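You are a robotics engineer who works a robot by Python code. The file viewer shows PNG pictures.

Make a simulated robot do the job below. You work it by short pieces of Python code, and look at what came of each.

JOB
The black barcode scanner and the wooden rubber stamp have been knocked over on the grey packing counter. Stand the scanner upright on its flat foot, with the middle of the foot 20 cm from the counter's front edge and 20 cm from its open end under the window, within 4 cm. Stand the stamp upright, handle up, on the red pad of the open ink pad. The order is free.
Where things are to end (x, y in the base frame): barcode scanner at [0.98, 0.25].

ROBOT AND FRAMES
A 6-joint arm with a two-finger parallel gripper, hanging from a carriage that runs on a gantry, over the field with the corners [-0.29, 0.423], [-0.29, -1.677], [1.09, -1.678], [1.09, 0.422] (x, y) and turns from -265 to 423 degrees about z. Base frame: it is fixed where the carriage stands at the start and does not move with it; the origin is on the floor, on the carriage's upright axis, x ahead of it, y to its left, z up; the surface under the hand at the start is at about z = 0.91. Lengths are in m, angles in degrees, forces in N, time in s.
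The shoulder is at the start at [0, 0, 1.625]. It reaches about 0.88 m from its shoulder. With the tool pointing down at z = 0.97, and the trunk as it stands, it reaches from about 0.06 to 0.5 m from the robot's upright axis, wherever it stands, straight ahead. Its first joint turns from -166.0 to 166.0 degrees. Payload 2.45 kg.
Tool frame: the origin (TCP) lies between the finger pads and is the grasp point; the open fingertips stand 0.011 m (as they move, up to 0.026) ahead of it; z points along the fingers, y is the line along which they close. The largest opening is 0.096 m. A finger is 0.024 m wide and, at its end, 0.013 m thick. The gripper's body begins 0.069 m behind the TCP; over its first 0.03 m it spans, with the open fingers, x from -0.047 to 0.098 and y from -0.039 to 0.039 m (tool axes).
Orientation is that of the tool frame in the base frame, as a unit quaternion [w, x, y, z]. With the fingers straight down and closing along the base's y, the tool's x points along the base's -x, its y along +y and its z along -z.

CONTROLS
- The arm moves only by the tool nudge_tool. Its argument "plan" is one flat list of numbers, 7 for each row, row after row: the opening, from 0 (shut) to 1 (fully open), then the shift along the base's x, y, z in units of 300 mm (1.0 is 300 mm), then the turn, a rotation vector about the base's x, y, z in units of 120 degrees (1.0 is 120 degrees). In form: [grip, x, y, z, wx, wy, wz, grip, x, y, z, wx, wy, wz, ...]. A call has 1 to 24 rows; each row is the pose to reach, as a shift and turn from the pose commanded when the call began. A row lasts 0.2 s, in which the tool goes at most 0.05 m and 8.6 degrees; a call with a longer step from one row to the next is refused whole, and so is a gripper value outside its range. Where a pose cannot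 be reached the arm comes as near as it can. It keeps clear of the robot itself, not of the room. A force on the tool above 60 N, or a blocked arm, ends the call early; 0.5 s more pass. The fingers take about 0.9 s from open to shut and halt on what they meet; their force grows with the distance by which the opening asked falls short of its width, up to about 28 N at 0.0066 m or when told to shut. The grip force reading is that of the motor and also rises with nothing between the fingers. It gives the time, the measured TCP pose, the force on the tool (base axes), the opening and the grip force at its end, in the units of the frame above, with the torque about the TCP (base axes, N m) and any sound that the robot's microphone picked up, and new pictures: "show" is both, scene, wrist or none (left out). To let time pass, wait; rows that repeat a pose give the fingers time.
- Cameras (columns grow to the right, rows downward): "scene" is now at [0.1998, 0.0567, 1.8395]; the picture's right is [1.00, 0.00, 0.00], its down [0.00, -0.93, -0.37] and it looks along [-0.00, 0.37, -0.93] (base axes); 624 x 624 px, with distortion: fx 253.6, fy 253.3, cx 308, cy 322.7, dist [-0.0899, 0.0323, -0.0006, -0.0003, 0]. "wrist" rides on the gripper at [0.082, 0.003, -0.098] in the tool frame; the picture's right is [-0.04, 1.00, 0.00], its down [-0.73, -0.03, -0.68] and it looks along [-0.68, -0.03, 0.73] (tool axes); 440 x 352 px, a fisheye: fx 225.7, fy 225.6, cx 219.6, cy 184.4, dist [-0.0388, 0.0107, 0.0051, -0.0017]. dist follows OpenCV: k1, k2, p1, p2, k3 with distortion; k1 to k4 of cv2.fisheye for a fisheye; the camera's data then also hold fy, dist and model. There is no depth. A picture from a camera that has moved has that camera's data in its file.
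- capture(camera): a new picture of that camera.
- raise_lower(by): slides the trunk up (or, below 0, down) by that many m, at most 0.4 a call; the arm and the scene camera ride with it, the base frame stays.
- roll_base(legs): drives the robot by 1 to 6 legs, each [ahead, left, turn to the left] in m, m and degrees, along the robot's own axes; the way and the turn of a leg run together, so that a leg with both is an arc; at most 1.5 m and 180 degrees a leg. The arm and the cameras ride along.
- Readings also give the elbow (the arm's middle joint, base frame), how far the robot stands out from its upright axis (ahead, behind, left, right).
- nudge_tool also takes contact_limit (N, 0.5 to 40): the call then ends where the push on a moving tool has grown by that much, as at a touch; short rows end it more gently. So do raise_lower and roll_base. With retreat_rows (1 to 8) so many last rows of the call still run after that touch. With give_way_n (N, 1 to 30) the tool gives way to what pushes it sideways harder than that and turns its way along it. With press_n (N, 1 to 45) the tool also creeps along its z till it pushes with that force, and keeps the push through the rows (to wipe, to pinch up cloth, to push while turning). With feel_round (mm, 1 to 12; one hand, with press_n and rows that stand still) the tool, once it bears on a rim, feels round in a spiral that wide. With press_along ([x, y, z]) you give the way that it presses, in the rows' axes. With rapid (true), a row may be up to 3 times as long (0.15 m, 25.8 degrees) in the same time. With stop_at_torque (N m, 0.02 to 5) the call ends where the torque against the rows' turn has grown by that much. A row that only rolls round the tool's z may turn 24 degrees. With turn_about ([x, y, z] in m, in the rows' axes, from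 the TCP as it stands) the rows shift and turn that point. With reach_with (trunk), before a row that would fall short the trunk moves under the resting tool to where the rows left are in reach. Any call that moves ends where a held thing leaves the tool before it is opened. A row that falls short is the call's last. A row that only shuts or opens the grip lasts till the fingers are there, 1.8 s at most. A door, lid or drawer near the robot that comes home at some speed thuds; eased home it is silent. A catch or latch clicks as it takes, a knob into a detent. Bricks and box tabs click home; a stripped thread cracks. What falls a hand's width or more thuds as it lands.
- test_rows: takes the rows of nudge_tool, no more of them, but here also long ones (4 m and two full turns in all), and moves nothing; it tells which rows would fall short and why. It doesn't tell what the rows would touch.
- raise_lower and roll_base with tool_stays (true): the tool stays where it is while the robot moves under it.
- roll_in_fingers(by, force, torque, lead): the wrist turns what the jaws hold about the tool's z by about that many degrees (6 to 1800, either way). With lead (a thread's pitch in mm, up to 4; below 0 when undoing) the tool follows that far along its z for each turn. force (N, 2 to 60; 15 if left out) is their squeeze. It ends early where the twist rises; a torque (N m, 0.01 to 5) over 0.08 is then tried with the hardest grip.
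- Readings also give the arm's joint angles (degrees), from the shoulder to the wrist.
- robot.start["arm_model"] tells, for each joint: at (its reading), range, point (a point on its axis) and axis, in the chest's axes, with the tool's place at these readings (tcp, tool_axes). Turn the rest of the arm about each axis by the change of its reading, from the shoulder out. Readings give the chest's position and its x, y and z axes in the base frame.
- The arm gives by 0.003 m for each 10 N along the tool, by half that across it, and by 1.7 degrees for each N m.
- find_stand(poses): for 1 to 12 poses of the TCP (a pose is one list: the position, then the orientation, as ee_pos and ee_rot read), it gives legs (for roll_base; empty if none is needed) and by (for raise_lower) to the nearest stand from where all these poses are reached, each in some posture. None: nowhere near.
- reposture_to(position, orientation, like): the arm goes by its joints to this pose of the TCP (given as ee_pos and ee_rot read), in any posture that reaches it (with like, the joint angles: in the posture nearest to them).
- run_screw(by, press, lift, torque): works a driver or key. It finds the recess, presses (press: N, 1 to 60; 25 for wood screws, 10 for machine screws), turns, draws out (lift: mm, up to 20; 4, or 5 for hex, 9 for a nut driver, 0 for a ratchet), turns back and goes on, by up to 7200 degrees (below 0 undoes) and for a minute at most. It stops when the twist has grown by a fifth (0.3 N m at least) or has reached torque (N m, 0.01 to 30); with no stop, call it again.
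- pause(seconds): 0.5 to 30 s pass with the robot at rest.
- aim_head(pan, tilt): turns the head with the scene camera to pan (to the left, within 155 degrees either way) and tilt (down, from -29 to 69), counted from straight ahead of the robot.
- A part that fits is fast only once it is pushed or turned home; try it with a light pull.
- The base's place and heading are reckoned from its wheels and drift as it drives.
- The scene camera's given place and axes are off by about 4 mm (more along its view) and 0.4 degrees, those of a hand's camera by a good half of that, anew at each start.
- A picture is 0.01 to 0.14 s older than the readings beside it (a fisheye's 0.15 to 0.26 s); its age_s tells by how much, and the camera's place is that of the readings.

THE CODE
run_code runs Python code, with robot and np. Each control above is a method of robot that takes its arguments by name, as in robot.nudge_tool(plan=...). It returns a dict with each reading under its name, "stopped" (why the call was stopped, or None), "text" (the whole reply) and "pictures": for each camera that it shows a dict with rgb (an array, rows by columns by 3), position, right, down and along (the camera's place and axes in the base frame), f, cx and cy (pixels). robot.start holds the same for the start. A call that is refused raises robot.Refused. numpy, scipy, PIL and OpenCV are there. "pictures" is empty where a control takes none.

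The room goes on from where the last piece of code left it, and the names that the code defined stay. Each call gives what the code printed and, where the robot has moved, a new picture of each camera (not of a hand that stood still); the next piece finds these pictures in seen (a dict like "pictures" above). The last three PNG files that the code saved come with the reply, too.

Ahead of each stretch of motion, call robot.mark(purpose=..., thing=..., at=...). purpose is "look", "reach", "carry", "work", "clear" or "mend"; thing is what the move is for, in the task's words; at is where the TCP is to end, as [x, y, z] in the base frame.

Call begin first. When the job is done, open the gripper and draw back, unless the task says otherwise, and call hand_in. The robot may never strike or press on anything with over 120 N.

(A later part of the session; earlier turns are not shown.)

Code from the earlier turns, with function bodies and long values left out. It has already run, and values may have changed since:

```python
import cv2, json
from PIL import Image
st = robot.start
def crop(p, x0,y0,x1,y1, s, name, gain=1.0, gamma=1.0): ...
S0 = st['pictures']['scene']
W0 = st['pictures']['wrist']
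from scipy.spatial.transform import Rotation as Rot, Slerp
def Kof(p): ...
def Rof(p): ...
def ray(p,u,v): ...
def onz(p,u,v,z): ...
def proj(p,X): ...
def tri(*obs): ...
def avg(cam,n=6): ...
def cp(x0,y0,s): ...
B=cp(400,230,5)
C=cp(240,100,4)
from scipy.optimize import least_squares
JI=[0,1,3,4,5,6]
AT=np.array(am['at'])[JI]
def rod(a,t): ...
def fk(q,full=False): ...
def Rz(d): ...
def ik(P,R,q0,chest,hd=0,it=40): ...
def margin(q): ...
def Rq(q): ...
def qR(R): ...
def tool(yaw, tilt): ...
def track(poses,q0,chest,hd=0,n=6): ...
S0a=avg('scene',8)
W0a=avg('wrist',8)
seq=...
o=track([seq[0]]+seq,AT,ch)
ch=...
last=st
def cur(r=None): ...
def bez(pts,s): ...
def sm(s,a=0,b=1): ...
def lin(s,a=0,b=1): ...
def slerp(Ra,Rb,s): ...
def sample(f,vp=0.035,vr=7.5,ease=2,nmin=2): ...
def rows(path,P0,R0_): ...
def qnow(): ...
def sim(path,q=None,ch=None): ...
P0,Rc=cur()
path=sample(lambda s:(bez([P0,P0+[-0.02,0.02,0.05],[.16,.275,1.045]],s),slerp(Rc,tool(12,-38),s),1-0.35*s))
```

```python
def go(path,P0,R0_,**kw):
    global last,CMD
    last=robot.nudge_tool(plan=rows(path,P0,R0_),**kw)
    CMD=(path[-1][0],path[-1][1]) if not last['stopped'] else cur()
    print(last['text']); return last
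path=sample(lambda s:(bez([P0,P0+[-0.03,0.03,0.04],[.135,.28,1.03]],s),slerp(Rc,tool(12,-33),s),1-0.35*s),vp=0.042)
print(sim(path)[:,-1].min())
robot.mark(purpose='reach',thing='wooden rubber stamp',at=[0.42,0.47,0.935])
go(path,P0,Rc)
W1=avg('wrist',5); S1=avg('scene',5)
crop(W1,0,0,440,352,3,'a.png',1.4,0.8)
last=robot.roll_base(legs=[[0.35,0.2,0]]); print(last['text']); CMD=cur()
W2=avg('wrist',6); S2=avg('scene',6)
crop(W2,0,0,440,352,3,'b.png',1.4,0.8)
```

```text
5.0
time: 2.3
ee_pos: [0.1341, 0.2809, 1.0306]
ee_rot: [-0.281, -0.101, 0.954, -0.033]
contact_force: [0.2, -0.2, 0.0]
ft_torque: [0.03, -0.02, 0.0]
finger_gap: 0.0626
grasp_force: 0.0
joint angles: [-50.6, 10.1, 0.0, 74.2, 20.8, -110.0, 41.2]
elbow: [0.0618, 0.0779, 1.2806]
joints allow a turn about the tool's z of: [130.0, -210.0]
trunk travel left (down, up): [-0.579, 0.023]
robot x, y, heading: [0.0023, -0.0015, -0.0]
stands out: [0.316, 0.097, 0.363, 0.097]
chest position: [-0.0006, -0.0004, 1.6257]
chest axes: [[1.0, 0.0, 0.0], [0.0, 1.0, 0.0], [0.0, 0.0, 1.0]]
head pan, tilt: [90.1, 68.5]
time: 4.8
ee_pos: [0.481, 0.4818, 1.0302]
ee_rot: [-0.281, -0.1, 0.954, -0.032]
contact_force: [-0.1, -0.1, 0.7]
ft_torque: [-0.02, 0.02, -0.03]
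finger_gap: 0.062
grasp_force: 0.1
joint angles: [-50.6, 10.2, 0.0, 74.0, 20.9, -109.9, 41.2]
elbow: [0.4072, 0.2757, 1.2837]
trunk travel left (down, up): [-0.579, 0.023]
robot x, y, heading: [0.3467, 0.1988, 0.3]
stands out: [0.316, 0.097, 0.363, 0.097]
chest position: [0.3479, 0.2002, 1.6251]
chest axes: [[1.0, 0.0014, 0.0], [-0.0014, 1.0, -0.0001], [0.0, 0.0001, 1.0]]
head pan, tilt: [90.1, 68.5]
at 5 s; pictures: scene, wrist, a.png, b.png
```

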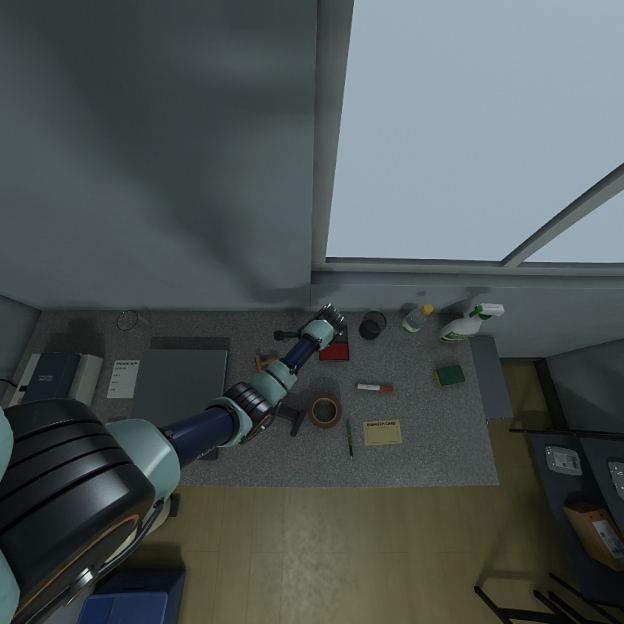

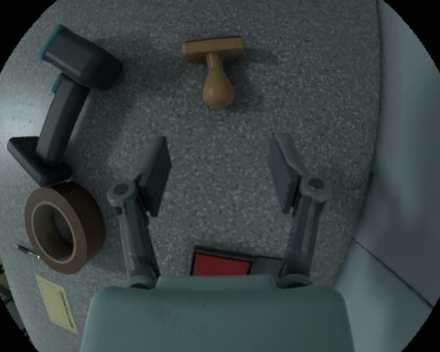

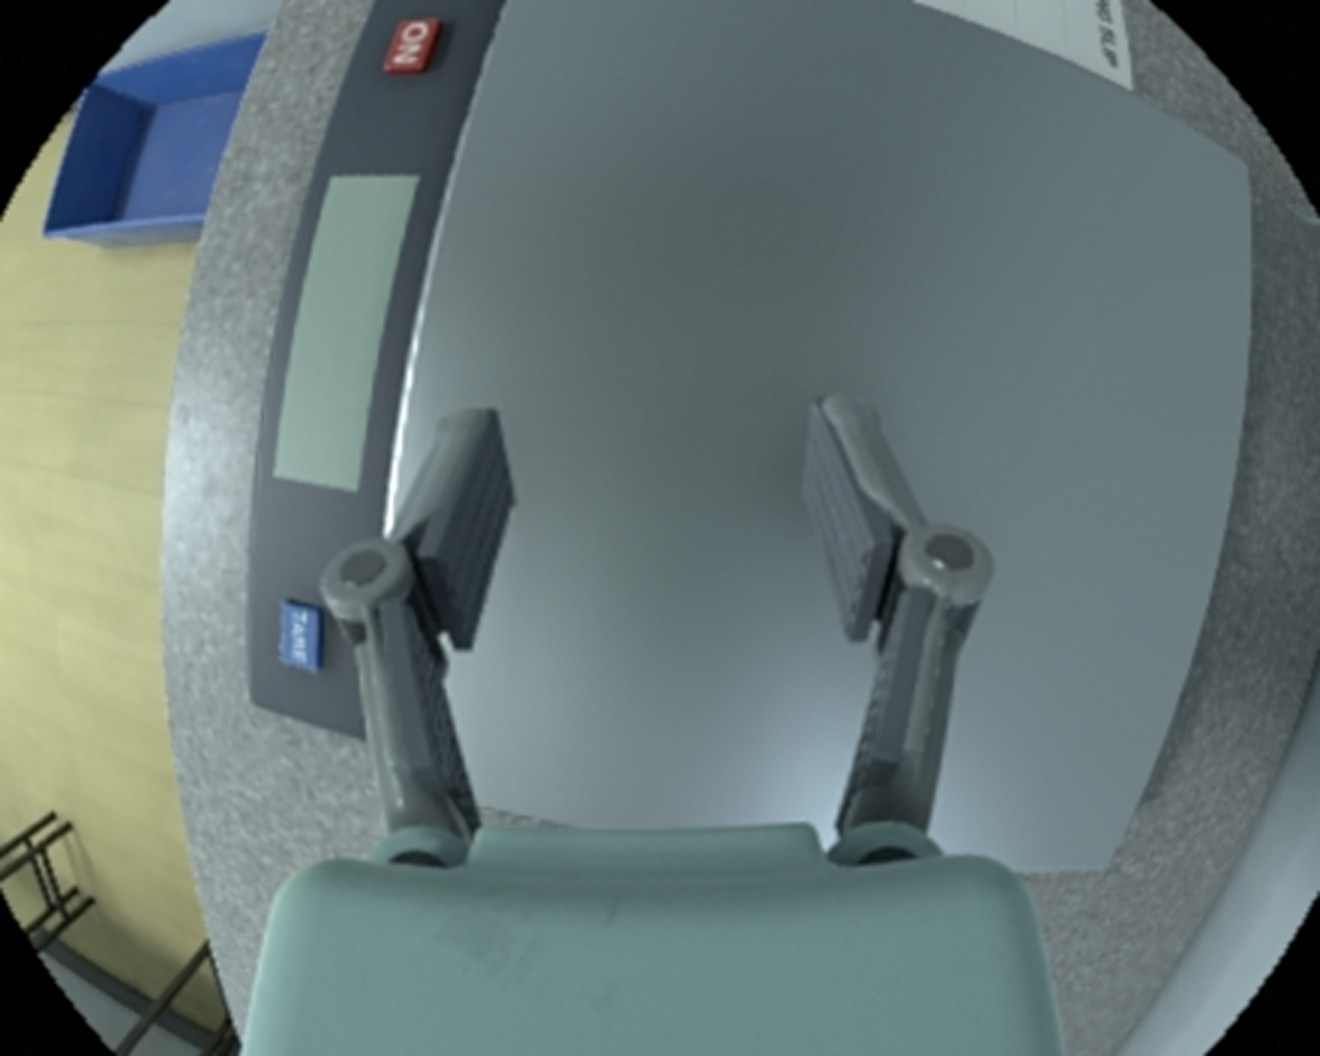

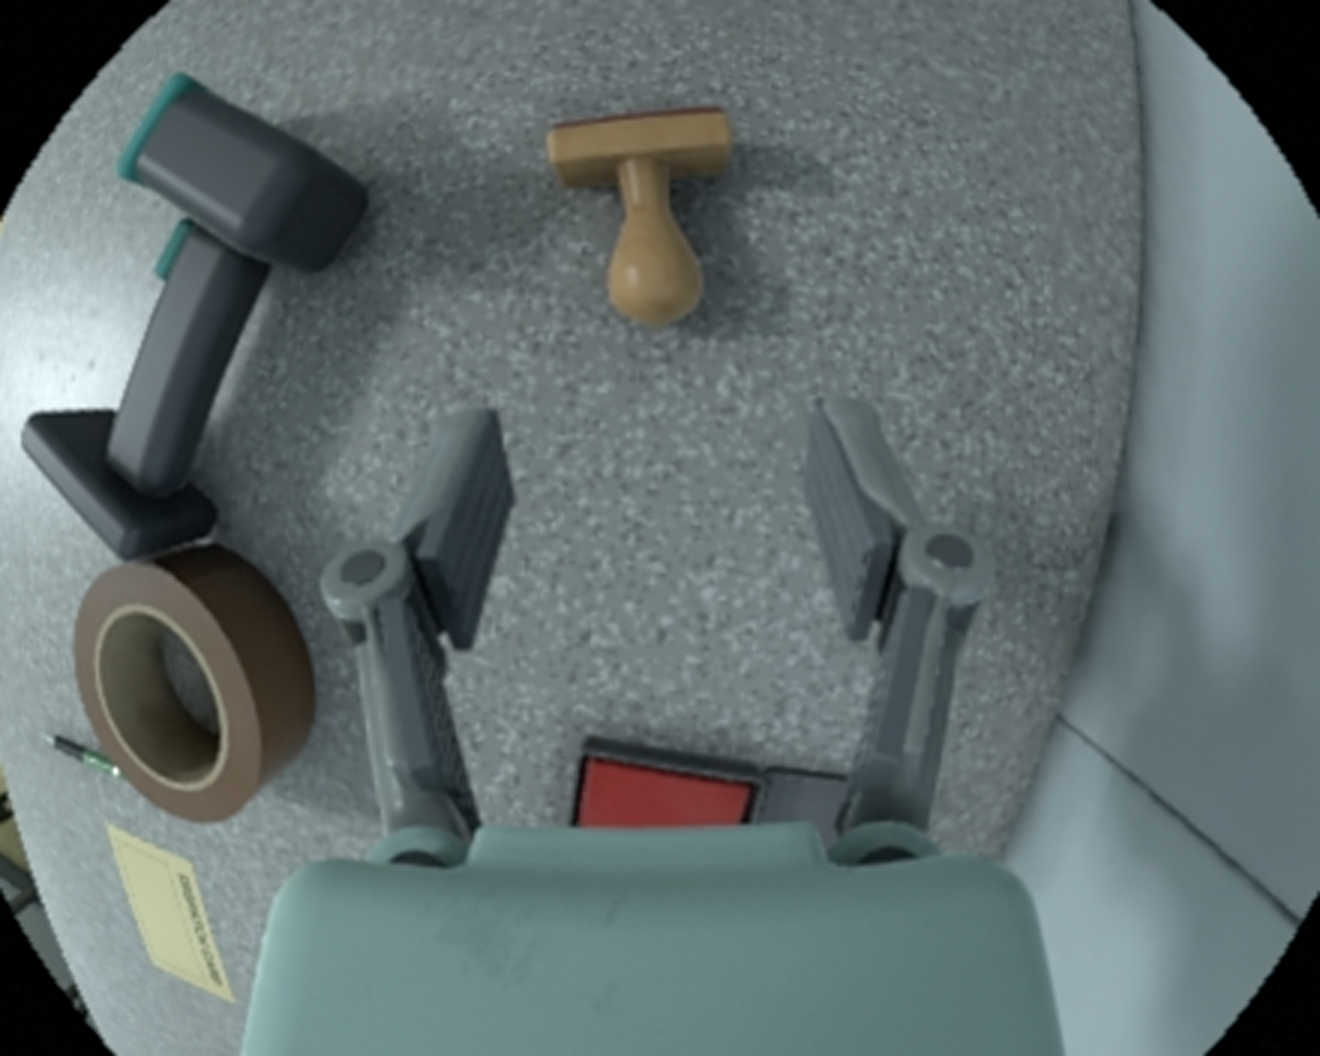

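```python
print({k:v for k,v in W2.items() if k!='rgb'})
crop(W2,170,25,260,120,11,'a.png',1.6,0.8)
crop(W2,0,15,135,200,6,'b.png',1.8,0.7)
crop(S1,335,275,440,385,10,'c.png',1.7,0.8)
```

```text
{'position': array([0.4648, 0.4805, 1.1566]), 'right': array([-0.1785,  0.9836, -0.0242]), 'down': array([0.9687, 0.18  , 0.1707]), 'along': array([ 0.1722,  0.007 , -0.985 ]), 'f': 225.7, 'cx': 219.6, 'cy': 184.4, 'fy': 225.6, 'dist': array([-0.0388,  0.0107,  0.0051, -0.0017]), 'model': 'fisheye', 'age_s': 0.156}
at 5 s; pictures: a.png, b.png, c.png
```

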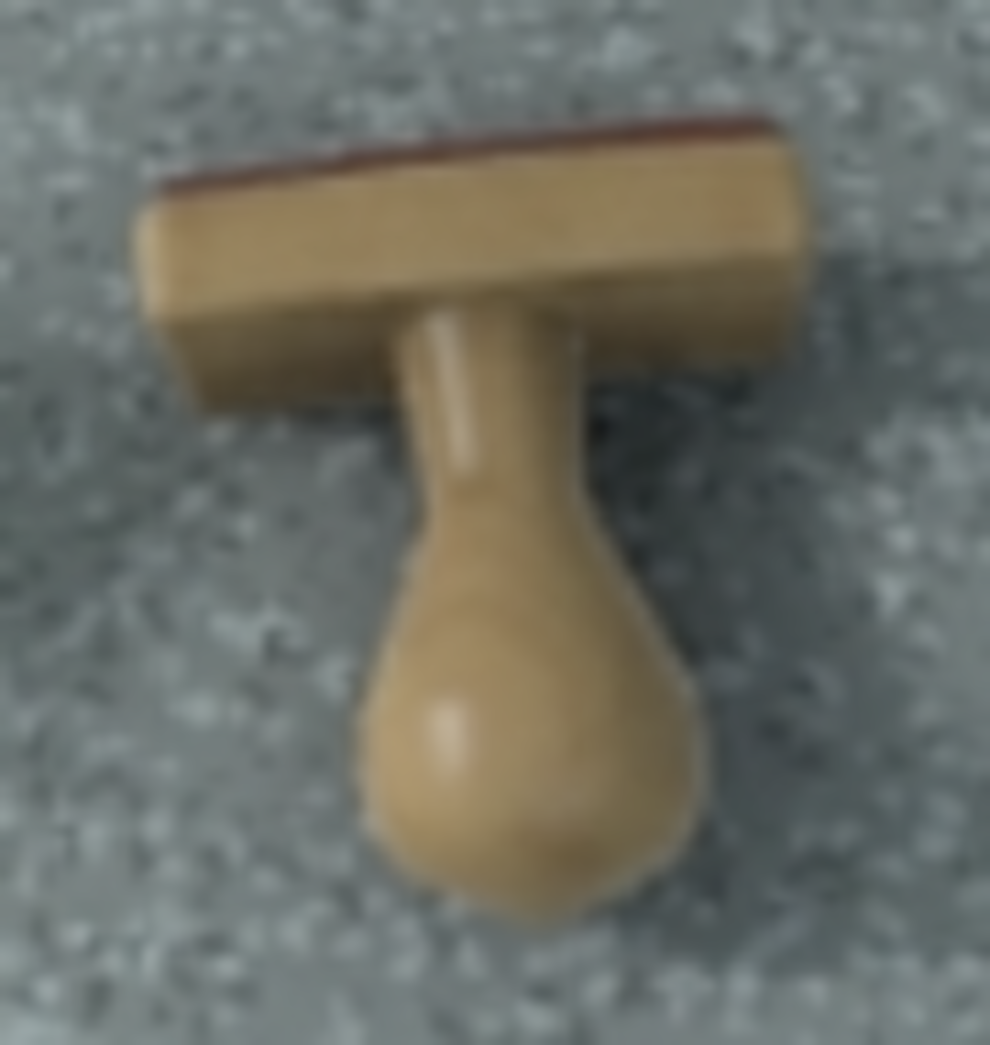

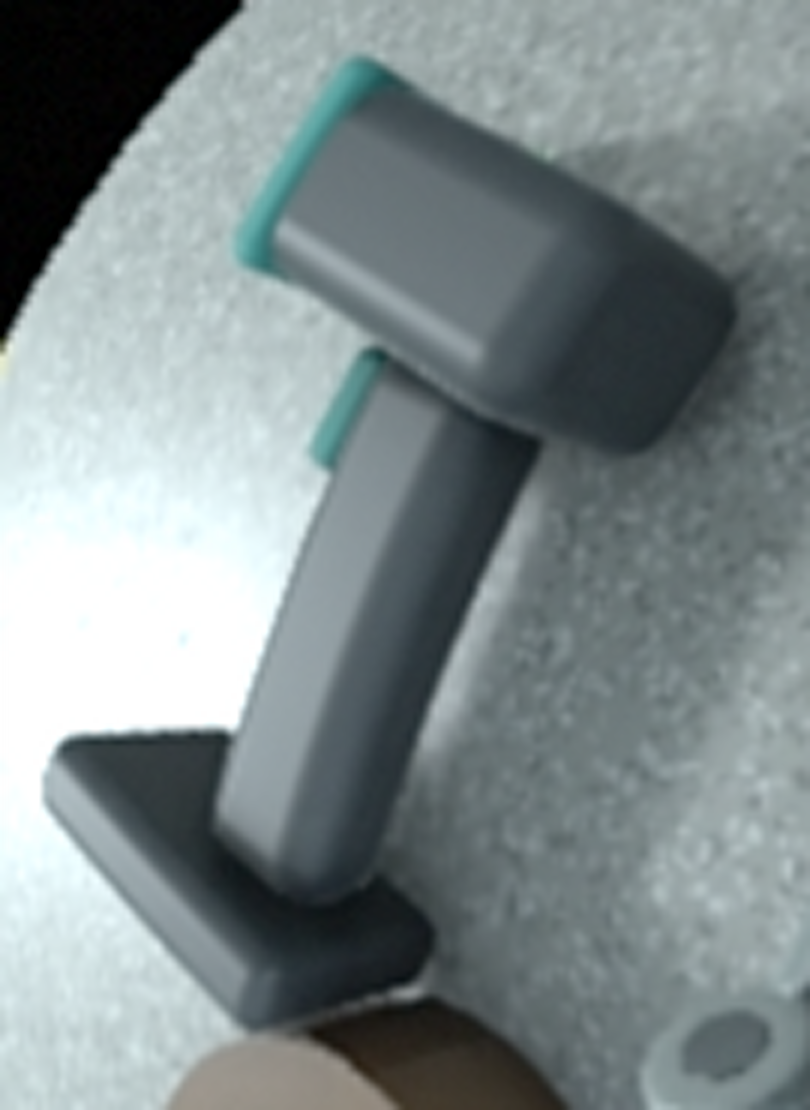

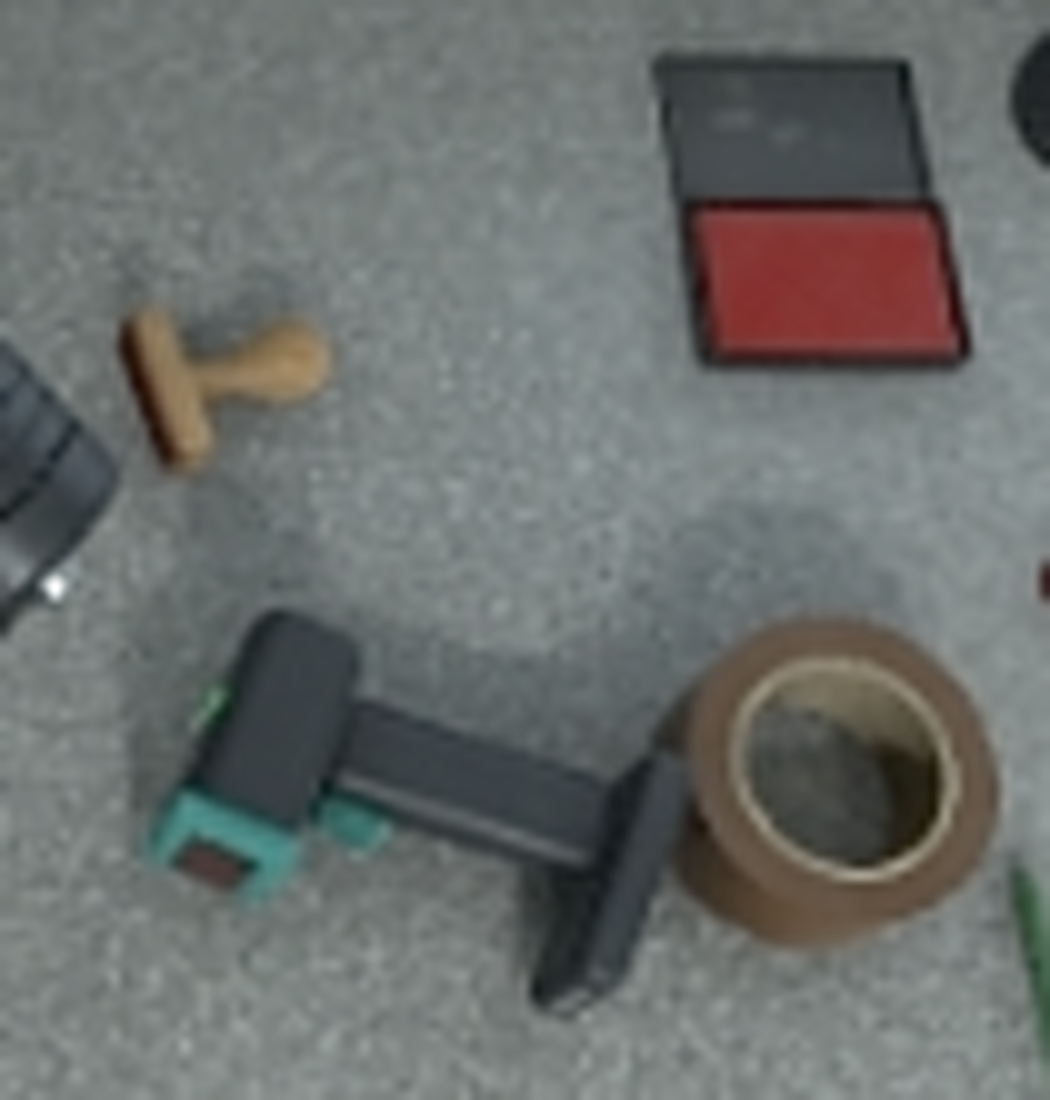

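```python
D=cp(170,25,11);E=cp(0,15,6);F=cp(335,275,10);G=cp(0,0,3);H=cp(400,130,12)
print('knob',tri((S1,*F(291,361)),(W2,*D(534,752)),(W0,*H(425,650))),onz(W2,*D(534,752),0.926))
print('knob width',onz(W2,*D(360,765),0.926),onz(W2,*D(708,745),0.926))
for z in [0.935,0.938,0.941]:
    print(z,'top edge',onz(W2,*D(150,322),z),onz(W2,*D(805,252),z),'rubber',onz(W2,*D(160,180),z-.001),onz(W2,*D(775,115),z-.001))
print('bottom edge',onz(W2,*D(200,415),.91),onz(W2,*D(780,365),.91))
print('tip',onz(W2,*D(548,922),.926))
print('card',tri((S0,*B(250,670)),(W2,*G(188,862))),tri((S0,*B(405,662)),(W2,*G(236,1001))),tri((S0,*B(277,770)),(W2,*G(106,824))))
print('pad',tri((S1,*F(693,209)),(W2,*G(752,787))),tri((S1,*F(716,349)),(W2,*G(587,758))))
print('bezel',tri((S1,*F(180,795)),(W2,*E(355,65)),(W0,*C(590,315))), tri((S1,*F(292,843)),(W2,*E(247,258))))
def ortho(p,x0,x1,y0,y1,z,res,name=None,gain=1.6,gamma=0.8,grid=0.01):
    xs=np.arange(x0,x1,res);ys=np.arange(y1,y0,-res);X,Y=np.meshgrid(xs,ys)
    uv=proj(p,np.stack([X.ravel(),Y.ravel(),np.full(X.size,z)],1)).astype(np.float32)
    im=cv2.remap(np.asarray(p['rgb'],np.float32),uv[:,0].reshape(X.shape),uv[:,1].reshape(X.shape),cv2.INTER_CUBIC)
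    im=np.ascontiguousarray((np.clip(im/255*gain,0,1)**gamma*255).astype(np.uint8))
    if grid:
        for x in np.arange(np.ceil(x0/grid)*grid,x1,grid):
            for y in np.arange(np.ceil(y0/grid)*grid,y1,grid):
                cv2.circle(im,(int(round((x-x0)/res)),int(round((y1-y)/res))),1,(255,255,0),-1)
        for x in np.arange(np.ceil(x0/grid/2)*grid*2,x1,grid*2): cv2.putText(im,'%.2f'%x,(int((x-x0)/res)-15,12),0,0.4,(0,255,255),1)
        for y in np.arange(np.ceil(y0/grid/2)*grid*2,y1,grid*2): cv2.putText(im,'%.2f'%y,(0,int((y1-y)/res)+4),0,0.4,(0,255,255),1)
    if name: Image.fromarray(im).save(name)
    return im
ortho(W2,.33,.47,.40,.52,.927,0.00015,'a.png')
ortho(W2,.32,.60,.18,.40,.975,0.00028,'b.png')
ortho(S1,.32,.60,.18,.40,.975,0.00028,'c.png');
```

```text
knob (array([0.4142, 0.465 , 0.9315]), [0.0039, 0.0018, 0.0027]) [0.4114 0.4635 0.926 ]
knob width [0.4153 0.4477 0.926 ] [0.4077 0.4794 0.926 ]
0.935 top edge [0.3748 0.4202 0.935 ] [0.3576 0.4799 0.935 ] rubber [0.3582 0.4173 0.934 ] [0.3418 0.4746 0.934 ]
0.938 top edge [0.376 0.421 0.938] [0.359  0.4799 0.938 ] rubber [0.3597 0.4182 0.937 ] [0.3434 0.4747 0.937 ]
0.941 top edge [0.3773 0.4219 0.941 ] [0.3605 0.4799 0.941 ] rubber [0.3611 0.419  0.94  ] [0.3451 0.4748 0.94  ]
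bottom edge [0.3752 0.4212 0.91  ] [0.3598 0.4795 0.91  ]
tip [0.4276 0.4678 0.926 ]
card (array([0.7301, 0.2534, 0.9196]), [0.0026, 0.0026]) (array([0.8593, 0.2589, 0.9141]), [0.0024, 0.0024]) (array([0.737 , 0.1788, 0.9177]), [0.0031, 0.0031])
pad (array([0.5863, 0.5325, 0.9343]), [0.0019, 0.0019]) (array([0.5858, 0.4698, 0.935 ]), [0.0025, 0.0025])
bezel (array([0.3529, 0.2764, 0.982 ]), [0.0018, 0.0012, 0.0019]) (array([0.3916, 0.2607, 0.9822]), [0.0007, 0.0007])
at 5 s; pictures: a.png, b.png, c.png
```

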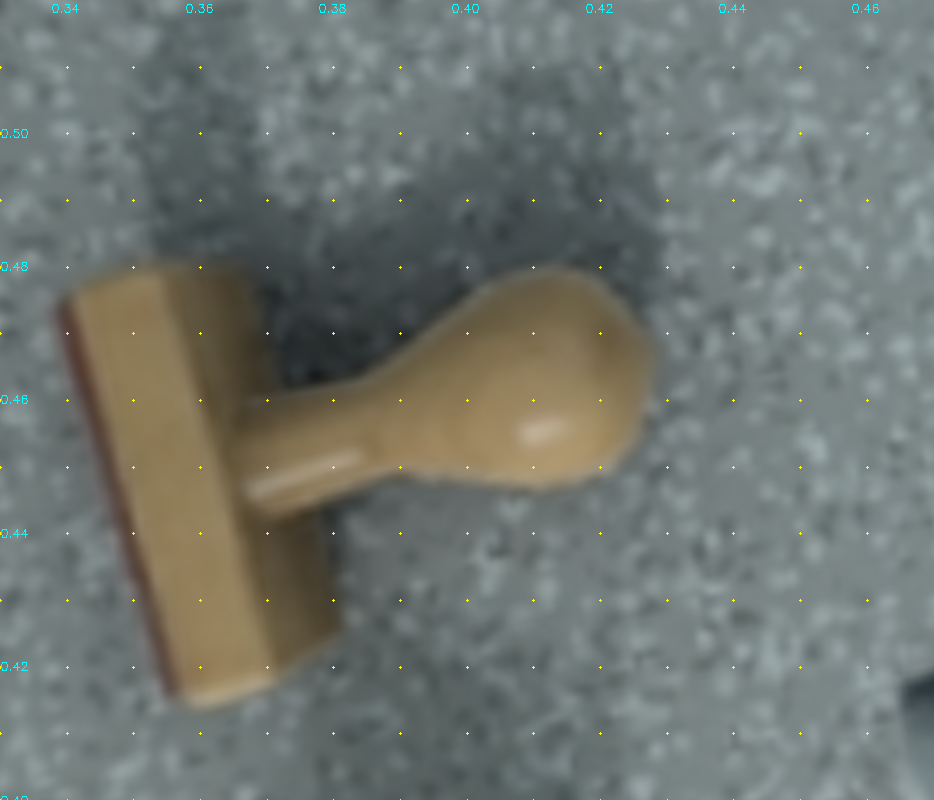

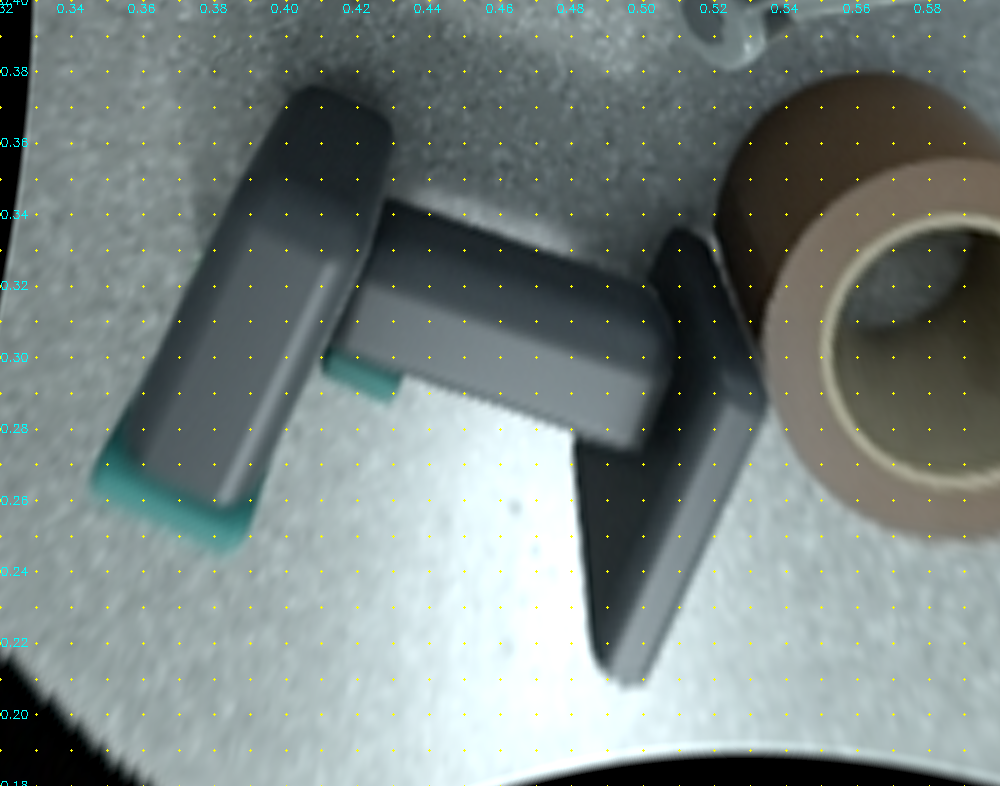

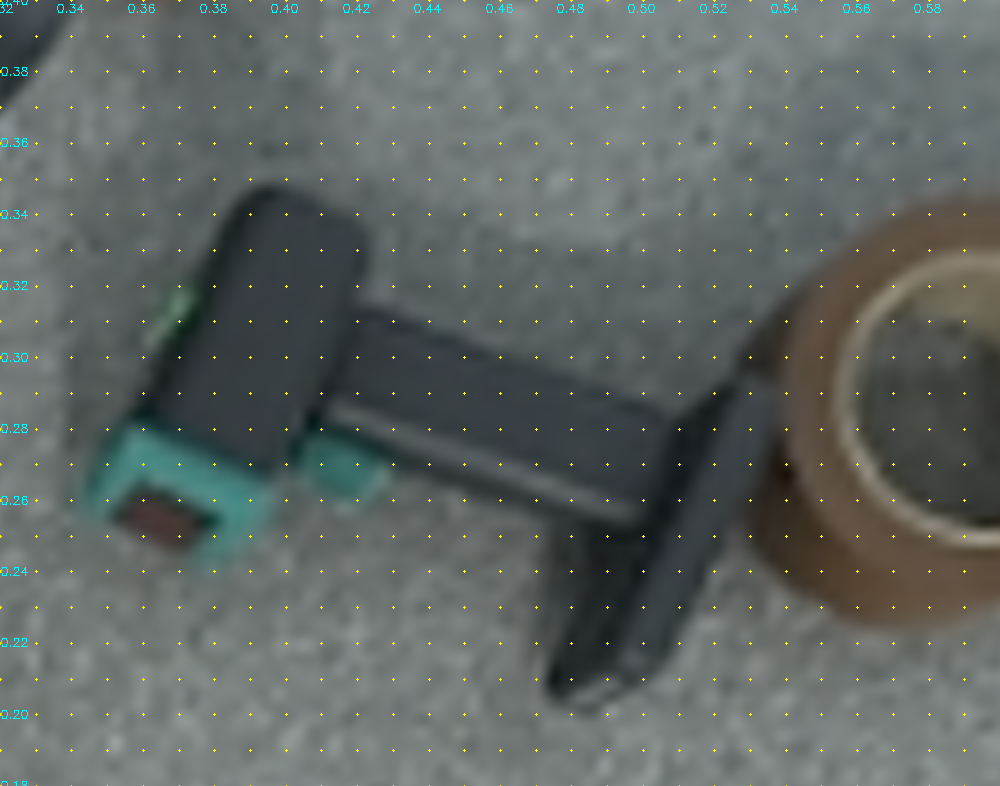

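```python
knob=np.array([.4113,.4635,.926]); Rg=tool(15.5,-43); us=Rz(15.5)[:,0]
Pg=knob-Rg@np.array([-0.003,0,0.015]); Ppre=Pg-Rg[:,2]*0.022+[0,0,0.004]
P0,Rc=cur()
path=sample(lambda s:(bez([P0,Ppre-Rg[:,2]*0.04,Ppre],s),slerp(Rc,Rg,s),0.65-0.05*s),vp=0.03)
print(Pg); print(sim(path))
robot.mark(purpose='reach',thing='wooden rubber stamp',at=[float(x) for x in Pg])
go(path,P0,Rc)
W3=avg('wrist',6)
crop(W3,130,30,310,220,5,'a.png',1.6,0.8)
def sweep(pa,pb,x0,x1,y0,y1,zs,res=0.0006):
    out=[]
    for z in zs:
        g=[cv2.cvtColor(ortho(p,x0,x1,y0,y1,z,res,grid=0,gain=1,gamma=1),cv2.COLOR_RGB2GRAY).astype(np.float32) for p in (pa,pb)]
        g=[cv2.GaussianBlur(x,(0,0),1)-cv2.GaussianBlur(x,(0,0),6) for x in g]
        m=cv2.matchTemplate(g[0],g[1][8:-8,8:-8],cv2.TM_CCOEFF_NORMED); _,mx,_,loc=cv2.minMaxLoc(m)
        out.append([z,m[8,8],mx,(loc[0]-8)*res,-(loc[1]-8)*res])
    return np.array(out)
print(sweep(W2,W3,.31,.39,.50,.58,np.arange(.900,.922,.002)))
print(sweep(W2,W3,.45,.50,.455,.50,np.arange(.900,.922,.002)))
```

```text
[0.419  0.4656 0.939 ]
[[   0.4766    0.4808    1.0217  -51.       10.       72.       21.     -109.       41.        0.        6.    ]
 [   0.4671    0.4785    1.0051  -51.       11.       66.       22.     -106.       39.        0.        9.    ]
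 [   0.4514    0.4745    0.9812  -52.       13.       57.       23.     -102.       36.        0.       13.    ]
 [   0.4397    0.4714    0.9663  -53.       15.       50.       24.      -99.       34.        0.       16.    ]
 [   0.4335    0.4697    0.9591  -53.       16.       46.       25.      -98.       33.        0.       17.    ]]
time: 6.3
ee_pos: [0.4335, 0.4694, 0.9587]
ee_rot: [-0.363, -0.127, 0.922, -0.048]
contact_force: [0.9, 0.4, -0.3]
ft_torque: [0.0, -0.01, 0.03]
finger_gap: 0.0593
grasp_force: 0.1
joint angles: [-53.0, 16.4, 0.0, 45.6, 24.9, -97.6, 32.7]
elbow: [0.4238, 0.3072, 1.2943]
joints allow a turn about the tool's z of: [140.0, -200.0]
trunk travel left (down, up): [-0.579, 0.023]
robot x, y, heading: [0.347, 0.199, 0.3]
stands out: [0.31, 0.096, 0.367, 0.096]
chest position: [0.3482, 0.2004, 1.6251]
chest axes: [[1.0, 0.0015, 0.0], [-0.0015, 1.0, 0.0], [0.0, 0.0, 1.0]]
head pan, tilt: [90.1, 68.5]
[[ 0.9    -0.0719  0.8649 -0.0018 -0.003 ]
 [ 0.902  -0.0224  0.8836 -0.0018 -0.0024]
 [ 0.904   0.033   0.9048 -0.0018 -0.0024]
 [ 0.906   0.0909  0.9176 -0.0018 -0.0018]
 [ 0.908   0.149   0.9416 -0.0018 -0.0018]
 [ 0.91    0.2098  0.9418 -0.0018 -0.0012]
 [ 0.912   0.2626  0.9607 -0.0018 -0.0012]
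 [ 0.914   0.2952  0.9484 -0.0018 -0.0006]
 [ 0.916   0.3079  0.9591 -0.0018 -0.0006]
 [ 0.918   0.3015  0.9335 -0.0018  0.    ]
 [ 0.92    0.2766  0.937  -0.0024  0.    ]
 [ 0.922   0.2333  0.9194 -0.0024  0.0006]]
[[ 0.9    -0.0695  0.9177 -0.0048 -0.0012]
 [ 0.902  -0.0921  0.921  -0.0042 -0.0012]
 [ 0.904  -0.1056  0.9148 -0.0042 -0.0012]
 [ 0.906  -0.0992  0.9308 -0.0036 -0.0006]
 [ 0.908  -0.0731  0.9263 -0.003  -0.0006]
 [ 0.91   -0.0216  0.9557 -0.003  -0.0006]
 [ 0.912   0.059   0.9552 -0.0024 -0.0006]
 [ 0.914   0.1733  0.9573 -0.0024 -0.0006]
 [ 0.916   0.3112  0.9618 -0.0018 -0.0006]
 [ 0.918   0.4764  0.9354 -0.0018 -0.0006]
 [ 0.92    0.6508  0.9492 -0.0012  0.    ]
 [ 0.922   0.8058  0.9482 -0.0006  0.    ]]
at 6 s; pictures: scene, wrist, a.png
```

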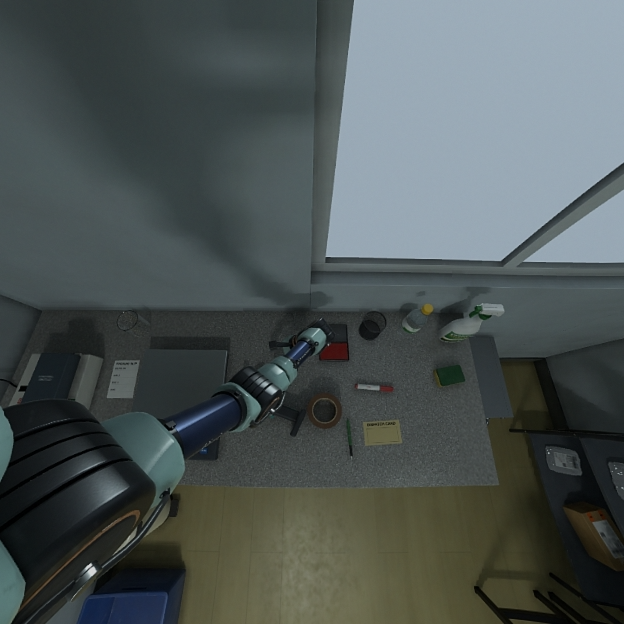

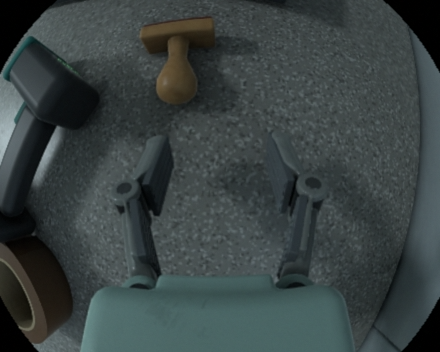

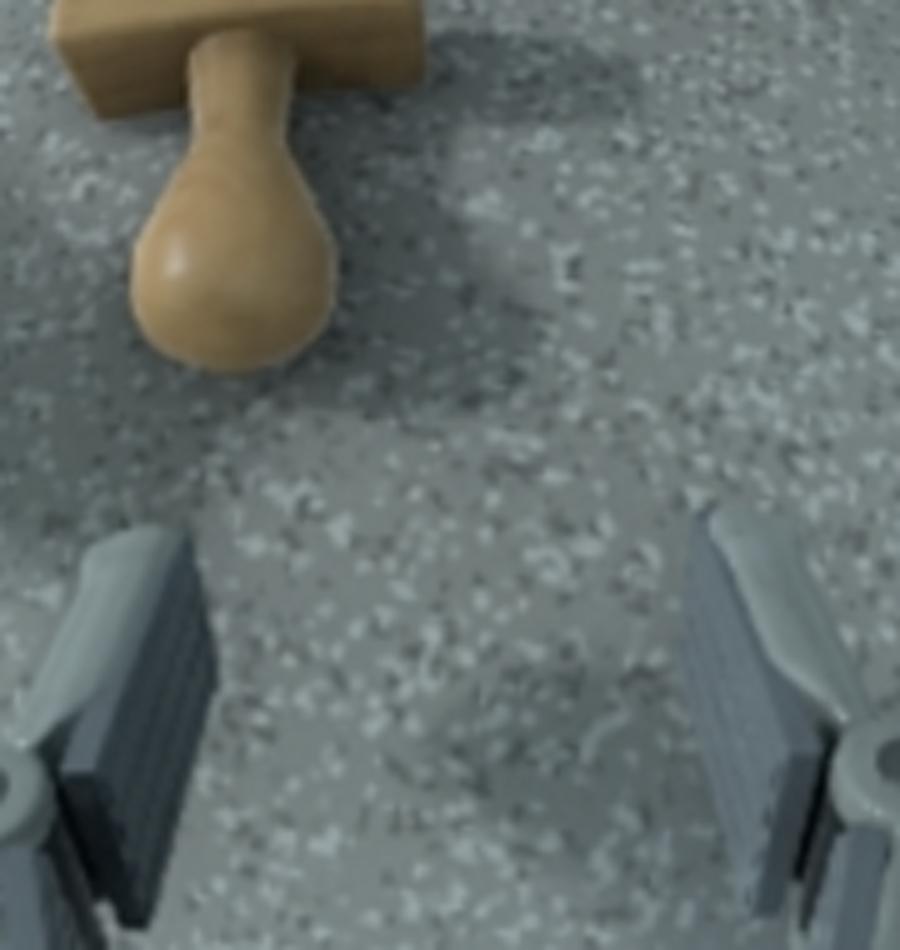

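```python
print({k:v for k,v in W3.items() if k!='rgb'})
print('expected',proj(W3,knob),'now',onz(W3,176.5,84,.926))
a=ortho(W2,.27,.50,.33,.53,.915,0.0004); b=ortho(W3,.27,.50,.33,.53,.915,0.0004)
Image.fromarray(np.hstack([a,b])).save('a.png')
S3=avg('scene',5); W3b=avg('wrist',5)
crop(S3,220,300,360,440,7,'b.png',1.6,.8)
crop(W3b,120,0,240,120,8,'c.png',1.6,.8)
```

```text
{'position': array([0.4383, 0.4721, 1.0863]), 'right': array([-0.2398,  0.9706, -0.0232]), 'down': array([ 0.9708,  0.2398, -0.0043]), 'along': array([ 0.0014, -0.0236, -0.9997]), 'f': 225.7, 'cx': 219.6, 'cy': 184.4, 'fy': 225.6, 'dist': array([-0.0388,  0.0107,  0.0051, -0.0017]), 'model': 'fisheye', 'age_s': 0.172}
expected [[222.1759 146.0277]] now [0.3701 0.4165 0.926 ]
at 6 s; pictures: a.png, b.png, c.png
```

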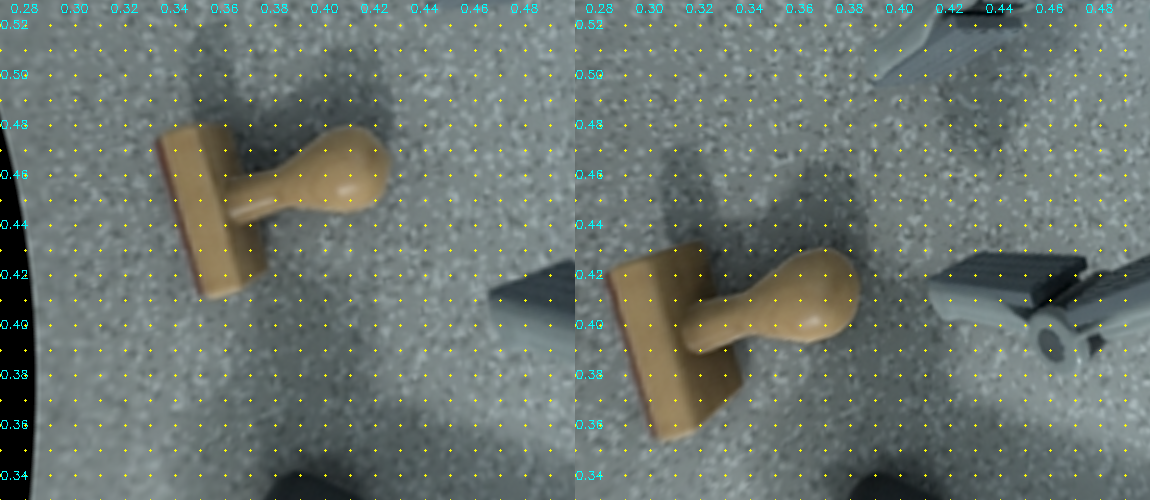

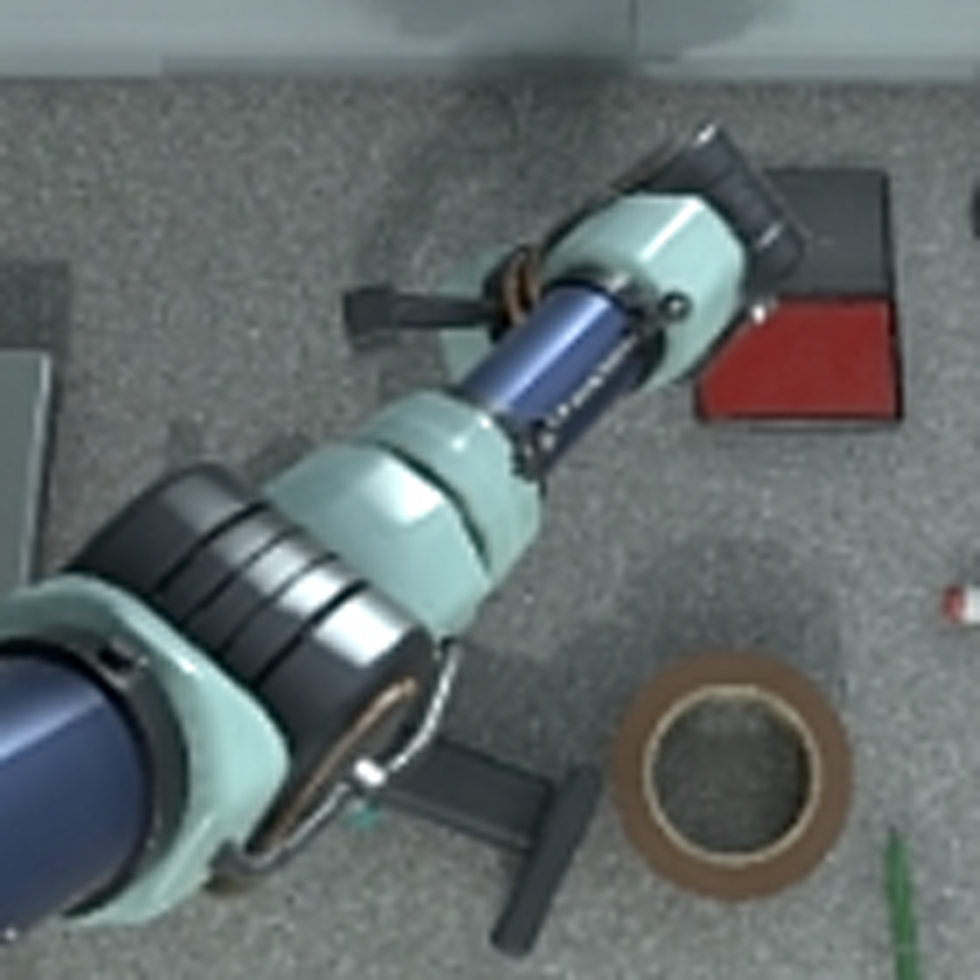

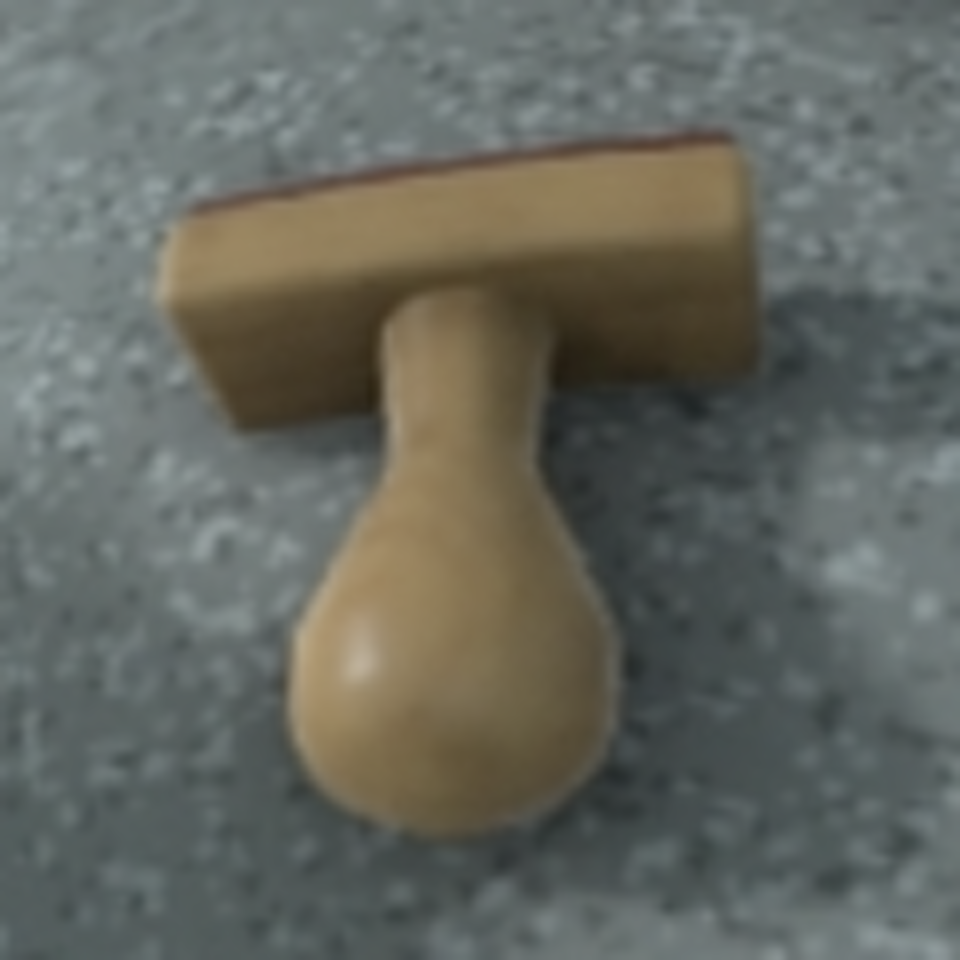

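```python
def matches(pa,pb,centers,z=0.912,h=0.012,res=0.0005,m=16,thr=0.7):
    out=[]
    for x,y in centers:
        H_=h+m*res
        ok=True
        for p in (pa,pb):
            uv=proj(p,[[x-H_,y-H_,z],[x+H_,y+H_,z],[x-H_,y+H_,z],[x+H_,y-H_,z]])
            if uv.min()<2 or uv[:,0].max()>437 or uv[:,1].max()>349: ok=False
        if not ok: continue
        g=[cv2.cvtColor(ortho(p,x-H_,x+H_,y-H_,y+H_,z,res,grid=0,gain=1.5,gamma=1),cv2.COLOR_RGB2GRAY).astype(np.float32) for p in (pa,pb)]
        g=[cv2.GaussianBlur(q,(0,0),1.5)-cv2.GaussianBlur(q,(0,0),6) for q in g]
        M=cv2.matchTemplate(g[0],g[1][m:-m,m:-m],cv2.TM_CCOEFF_NORMED); _,mx,_,(i,j)=cv2.minMaxLoc(M)
        if mx<thr or min(i,j)==0 or max(i,j)>=2*m: continue
        di=0.5*(M[j,i-1]-M[j,i+1])/(M[j,i-1]-2*M[j,i]+M[j,i+1]); dj=0.5*(M[j-1,i]-M[j+1,i])/(M[j-1,i]-2*M[j,i]+M[j+1,i])
        out.append(np.r_[proj(pa,[x+(i+di-m)*res,y-(j+dj-m)*res,z])[0],proj(pb,[x,y,z])[0],mx])
    return np.array(out)
def pert(p,v):
    q=dict(p); R=Rot.from_rotvec(v[:3]).as_matrix()@Rof(p); q['right'],q['down'],q['along']=R.T; q['position']=np.array(p['position'])+v[3:6]; return q
cs=[(x,y) for x in np.arange(.28,.58,.02) for y in np.arange(.36,.66,.02)]
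M23=matches(W2,W3,cs,thr=0.85); print(len(M23))
def planefit(pa,pb,M):
    def res(v):
        a=pert(pa,v[1:7]);b=pert(pb,v[7:13])
        X=np.array([onz(a,m[0],m[1],v[0]) for m in M])
        return np.r_[((proj(b,X)-M[:,2:4])/0.2).ravel(),v[1:4]/0.005,v[4:7]/0.0008,v[7:10]/0.005,v[10:13]/0.0008]
    s=least_squares(res,np.r_[.912,np.zeros(12)],loss='soft_l1',x_scale=1e-3); 
    print('z',s.x[0],'a',np.degrees(s.x[1:4]),s.x[4:7],'b',np.degrees(s.x[7:10]),s.x[10:13],'rms',np.sqrt(np.median(s.fun[:-12]**2))*.2); return s.x
v=planefit(W2,W3,M23)
I=cp(120,0,8)
for zc in [.908,.911,.914,.917]:
    print(zc,'knob',onz(W3,*I(455,678),zc+.016),'dia',np.linalg.norm(onz(W3,*I(288,690),zc+.016)-onz(W3,*I(621,668),zc+.016)),np.linalg.norm(onz(W2,*D(360,765),zc+.016)-onz(W2,*D(708,745),zc+.016)))
    a,b=onz(W3,*I(165,305),zc+.028),onz(W3,*I(755,240),zc+.028); c,d=onz(W3,*I(238,433),zc),onz(W3,*I(758,378),zc)
    print('  top',a,b,np.linalg.norm(a-b),np.linalg.norm(onz(W2,*D(150,322),zc+.028)-onz(W2,*D(805,252),zc+.028)),np.degrees(np.arctan2(*(b-a)[[1,0]]))-90,'bot',c,d,np.degrees(np.arctan2(*(d-c)[[1,0]]))-90)
# finger corners in the tool frame
J=cp(130,30,5); P,R=cur()
for nm,uv,yy in [('L tip top',J(190,530),-.0297),('L tip bot',J(219,680),-.0297),('R tip top',J(700,510),.0297),('R tip bot',J(681,655),.0297),('L back top',J(98,772),-.0297),('L back bot',J(148,928),-.0297)]:
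    o,d=ray(W3,*uv); o=R.T@(o-P); d=R.T@d; print(nm,o+d*(yy-o[1])/d[1])
print(proj(W3,[P+R@np.array(x) for x in [[.012,-.0297,.021],[-.012,-.0297,.021],[.012,.0297,.021],[-.012,.0297,.021]]]),J(190,530),J(219,680),J(700,510),J(681,655))
```

```text
106
z 0.91758334216918 a [-0.182   0.0615 -0.0465] [ 0.0005  0.0003 -0.0002] b [-0.1779  0.2774  0.0367] [-0.0005 -0.0003  0.0002] rms 0.03264721279016903
0.908 knob [0.3695 0.4159 0.924 ] dia 0.03424441977753357 0.032948690772895854
  top [0.3329 0.3724 0.936 ] [0.3168 0.4337 0.936 ] 0.06336558891199394 0.06186431648872506 14.707107589151605 bot [0.333  0.3724 0.908 ] [0.3162 0.4326 0.908 ] 15.65346555152631
0.911 knob [0.3708 0.4169 0.927 ] dia 0.033611436047819486 0.03252372915501669
  top [0.335  0.3744 0.939 ] [0.3192 0.4345 0.939 ] 0.06210080669818169 0.06102300665433624 14.707107589151647 bot [0.3348 0.3741 0.911 ] [0.3182 0.4333 0.911 ] 15.65346555152631
0.914 knob [0.3721 0.418  0.93  ] dia 0.03297845231810535 0.032098767537137564
  top [0.3371 0.3764 0.942 ] [0.3216 0.4352 0.942 ] 0.06083602448436942 0.06018169681994745 14.707107589151676 bot [0.3366 0.3758 0.914 ] [0.3203 0.4339 0.914 ] 15.65346555152631
0.917 knob [0.3733 0.419  0.933 ] dia 0.03234546858839126 0.03167380591925847
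  top [0.3392 0.3784 0.945 ] [0.324 0.436 0.945] 0.059571242270557205 0.059340386985558595 14.707107589151633 bot [0.3384 0.3775 0.917 ] [0.3223 0.4346 0.917 ] 15.65346555152631
L tip top [ 0.022  -0.0297  0.0108]
L tip bot [ 0.0009 -0.0297  0.0103]
R tip top [0.0158 0.0297 0.0221]
R tip bot [-0.0085  0.0297  0.0248]
L back top [ 0.0234 -0.0297 -0.0308]
L back bot [ 0.0043 -0.0297 -0.0316]
[[173.3144 140.9887]
 [178.9958 170.8004]
 [269.4372 137.7729]
 [266.2297 168.0772]] (167.6, 135.6) (173.4, 165.6) (269.6, 131.6) (265.8, 160.6)
at 6 s; pictures: none, as the robot has not moved
```

```python
Ps,Rs=cur(st)
print(proj(W0,[Ps+Rs@np.array(x) for x in [[.012,-.048,.011],[-.012,-.048,.011],[.012,.048,.011],[-.012,.048,.011]]]),C(255,175),C(228,300))
ZC=0.914
knob=np.array([.3721,.4180,ZC+.016]); Rg=tool(15.2,-43); us=Rz(15.2)[:,0]
knob=knob+Rg[:,1]*0.0015+us*0.001
Pg=knob-Rg@np.array([-0.003,0,0.016])
P0,Rc=CMD
path=sample(lambda s:(bez([P0,Pg+us*0.045+[0,0,.016],Pg+us*0.02+[0,0,.012],Pg],s),slerp(Rc,Rg,s),0.6),vp=0.022)
print(Pg); print(sim(path))
robot.mark(purpose='reach',thing='wooden rubber stamp',at=[float(x) for x in Pg])
go(path,P0,Rc)
W4=avg('wrist',6)
crop(W4,130,30,310,220,5,'a.png',1.6,0.8)
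```

```text
[[139.3579 148.2709]
 [148.4067 178.0948]
 [300.2422 143.1051]
 [293.873  173.9412]] (303.375, 143.375) (296.625, 174.625)
[0.3811 0.422  0.9437]
[[   0.4317    0.4634    0.9592  -53.       15.       48.       25.      -98.       33.        0.       17.    ]
 [   0.4265    0.4515    0.9589  -52.       12.       52.       25.     -100.       33.        0.       15.    ]
 [   0.4142    0.4367    0.9569  -53.        8.       57.       25.     -101.       34.        0.       14.    ]
 [   0.3979    0.4273    0.952   -54.        6.       59.       26.     -100.       35.        0.       15.    ]
 [   0.3866    0.4235    0.9469  -55.        4.       60.       26.      -99.       36.        0.       16.    ]
 [   0.3811    0.422     0.9437  -56.        4.       59.       27.      -98.       36.        0.       17.    ]]
time: 7.9
ee_pos: [0.3807, 0.4216, 0.9433]
ee_rot: [-0.363, -0.127, 0.922, -0.048]
contact_force: [-0.5, -0.7, -0.8]
ft_torque: [-0.02, 0.0, 0.0]
finger_gap: 0.0593
grasp_force: 0.1
joint angles: [-55.4, 4.1, 0.0, 59.3, 26.3, -97.9, 35.3]
elbow: [0.381, 0.25, 1.2763]
joints allow a turn about the tool's z of: [130.0, -200.0]
trunk travel left (down, up): [-0.579, 0.023]
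robot x, y, heading: [0.347, 0.199, 0.3]
stands out: [0.31, 0.096, 0.32, 0.096]
chest position: [0.3482, 0.2004, 1.6251]
chest axes: [[1.0, 0.0014, 0.0], [-0.0014, 1.0, 0.0], [0.0, 0.0, 1.0]]
head pan, tilt: [90.1, 68.5]
at 8 s; pictures: scene, wrist, a.png
```

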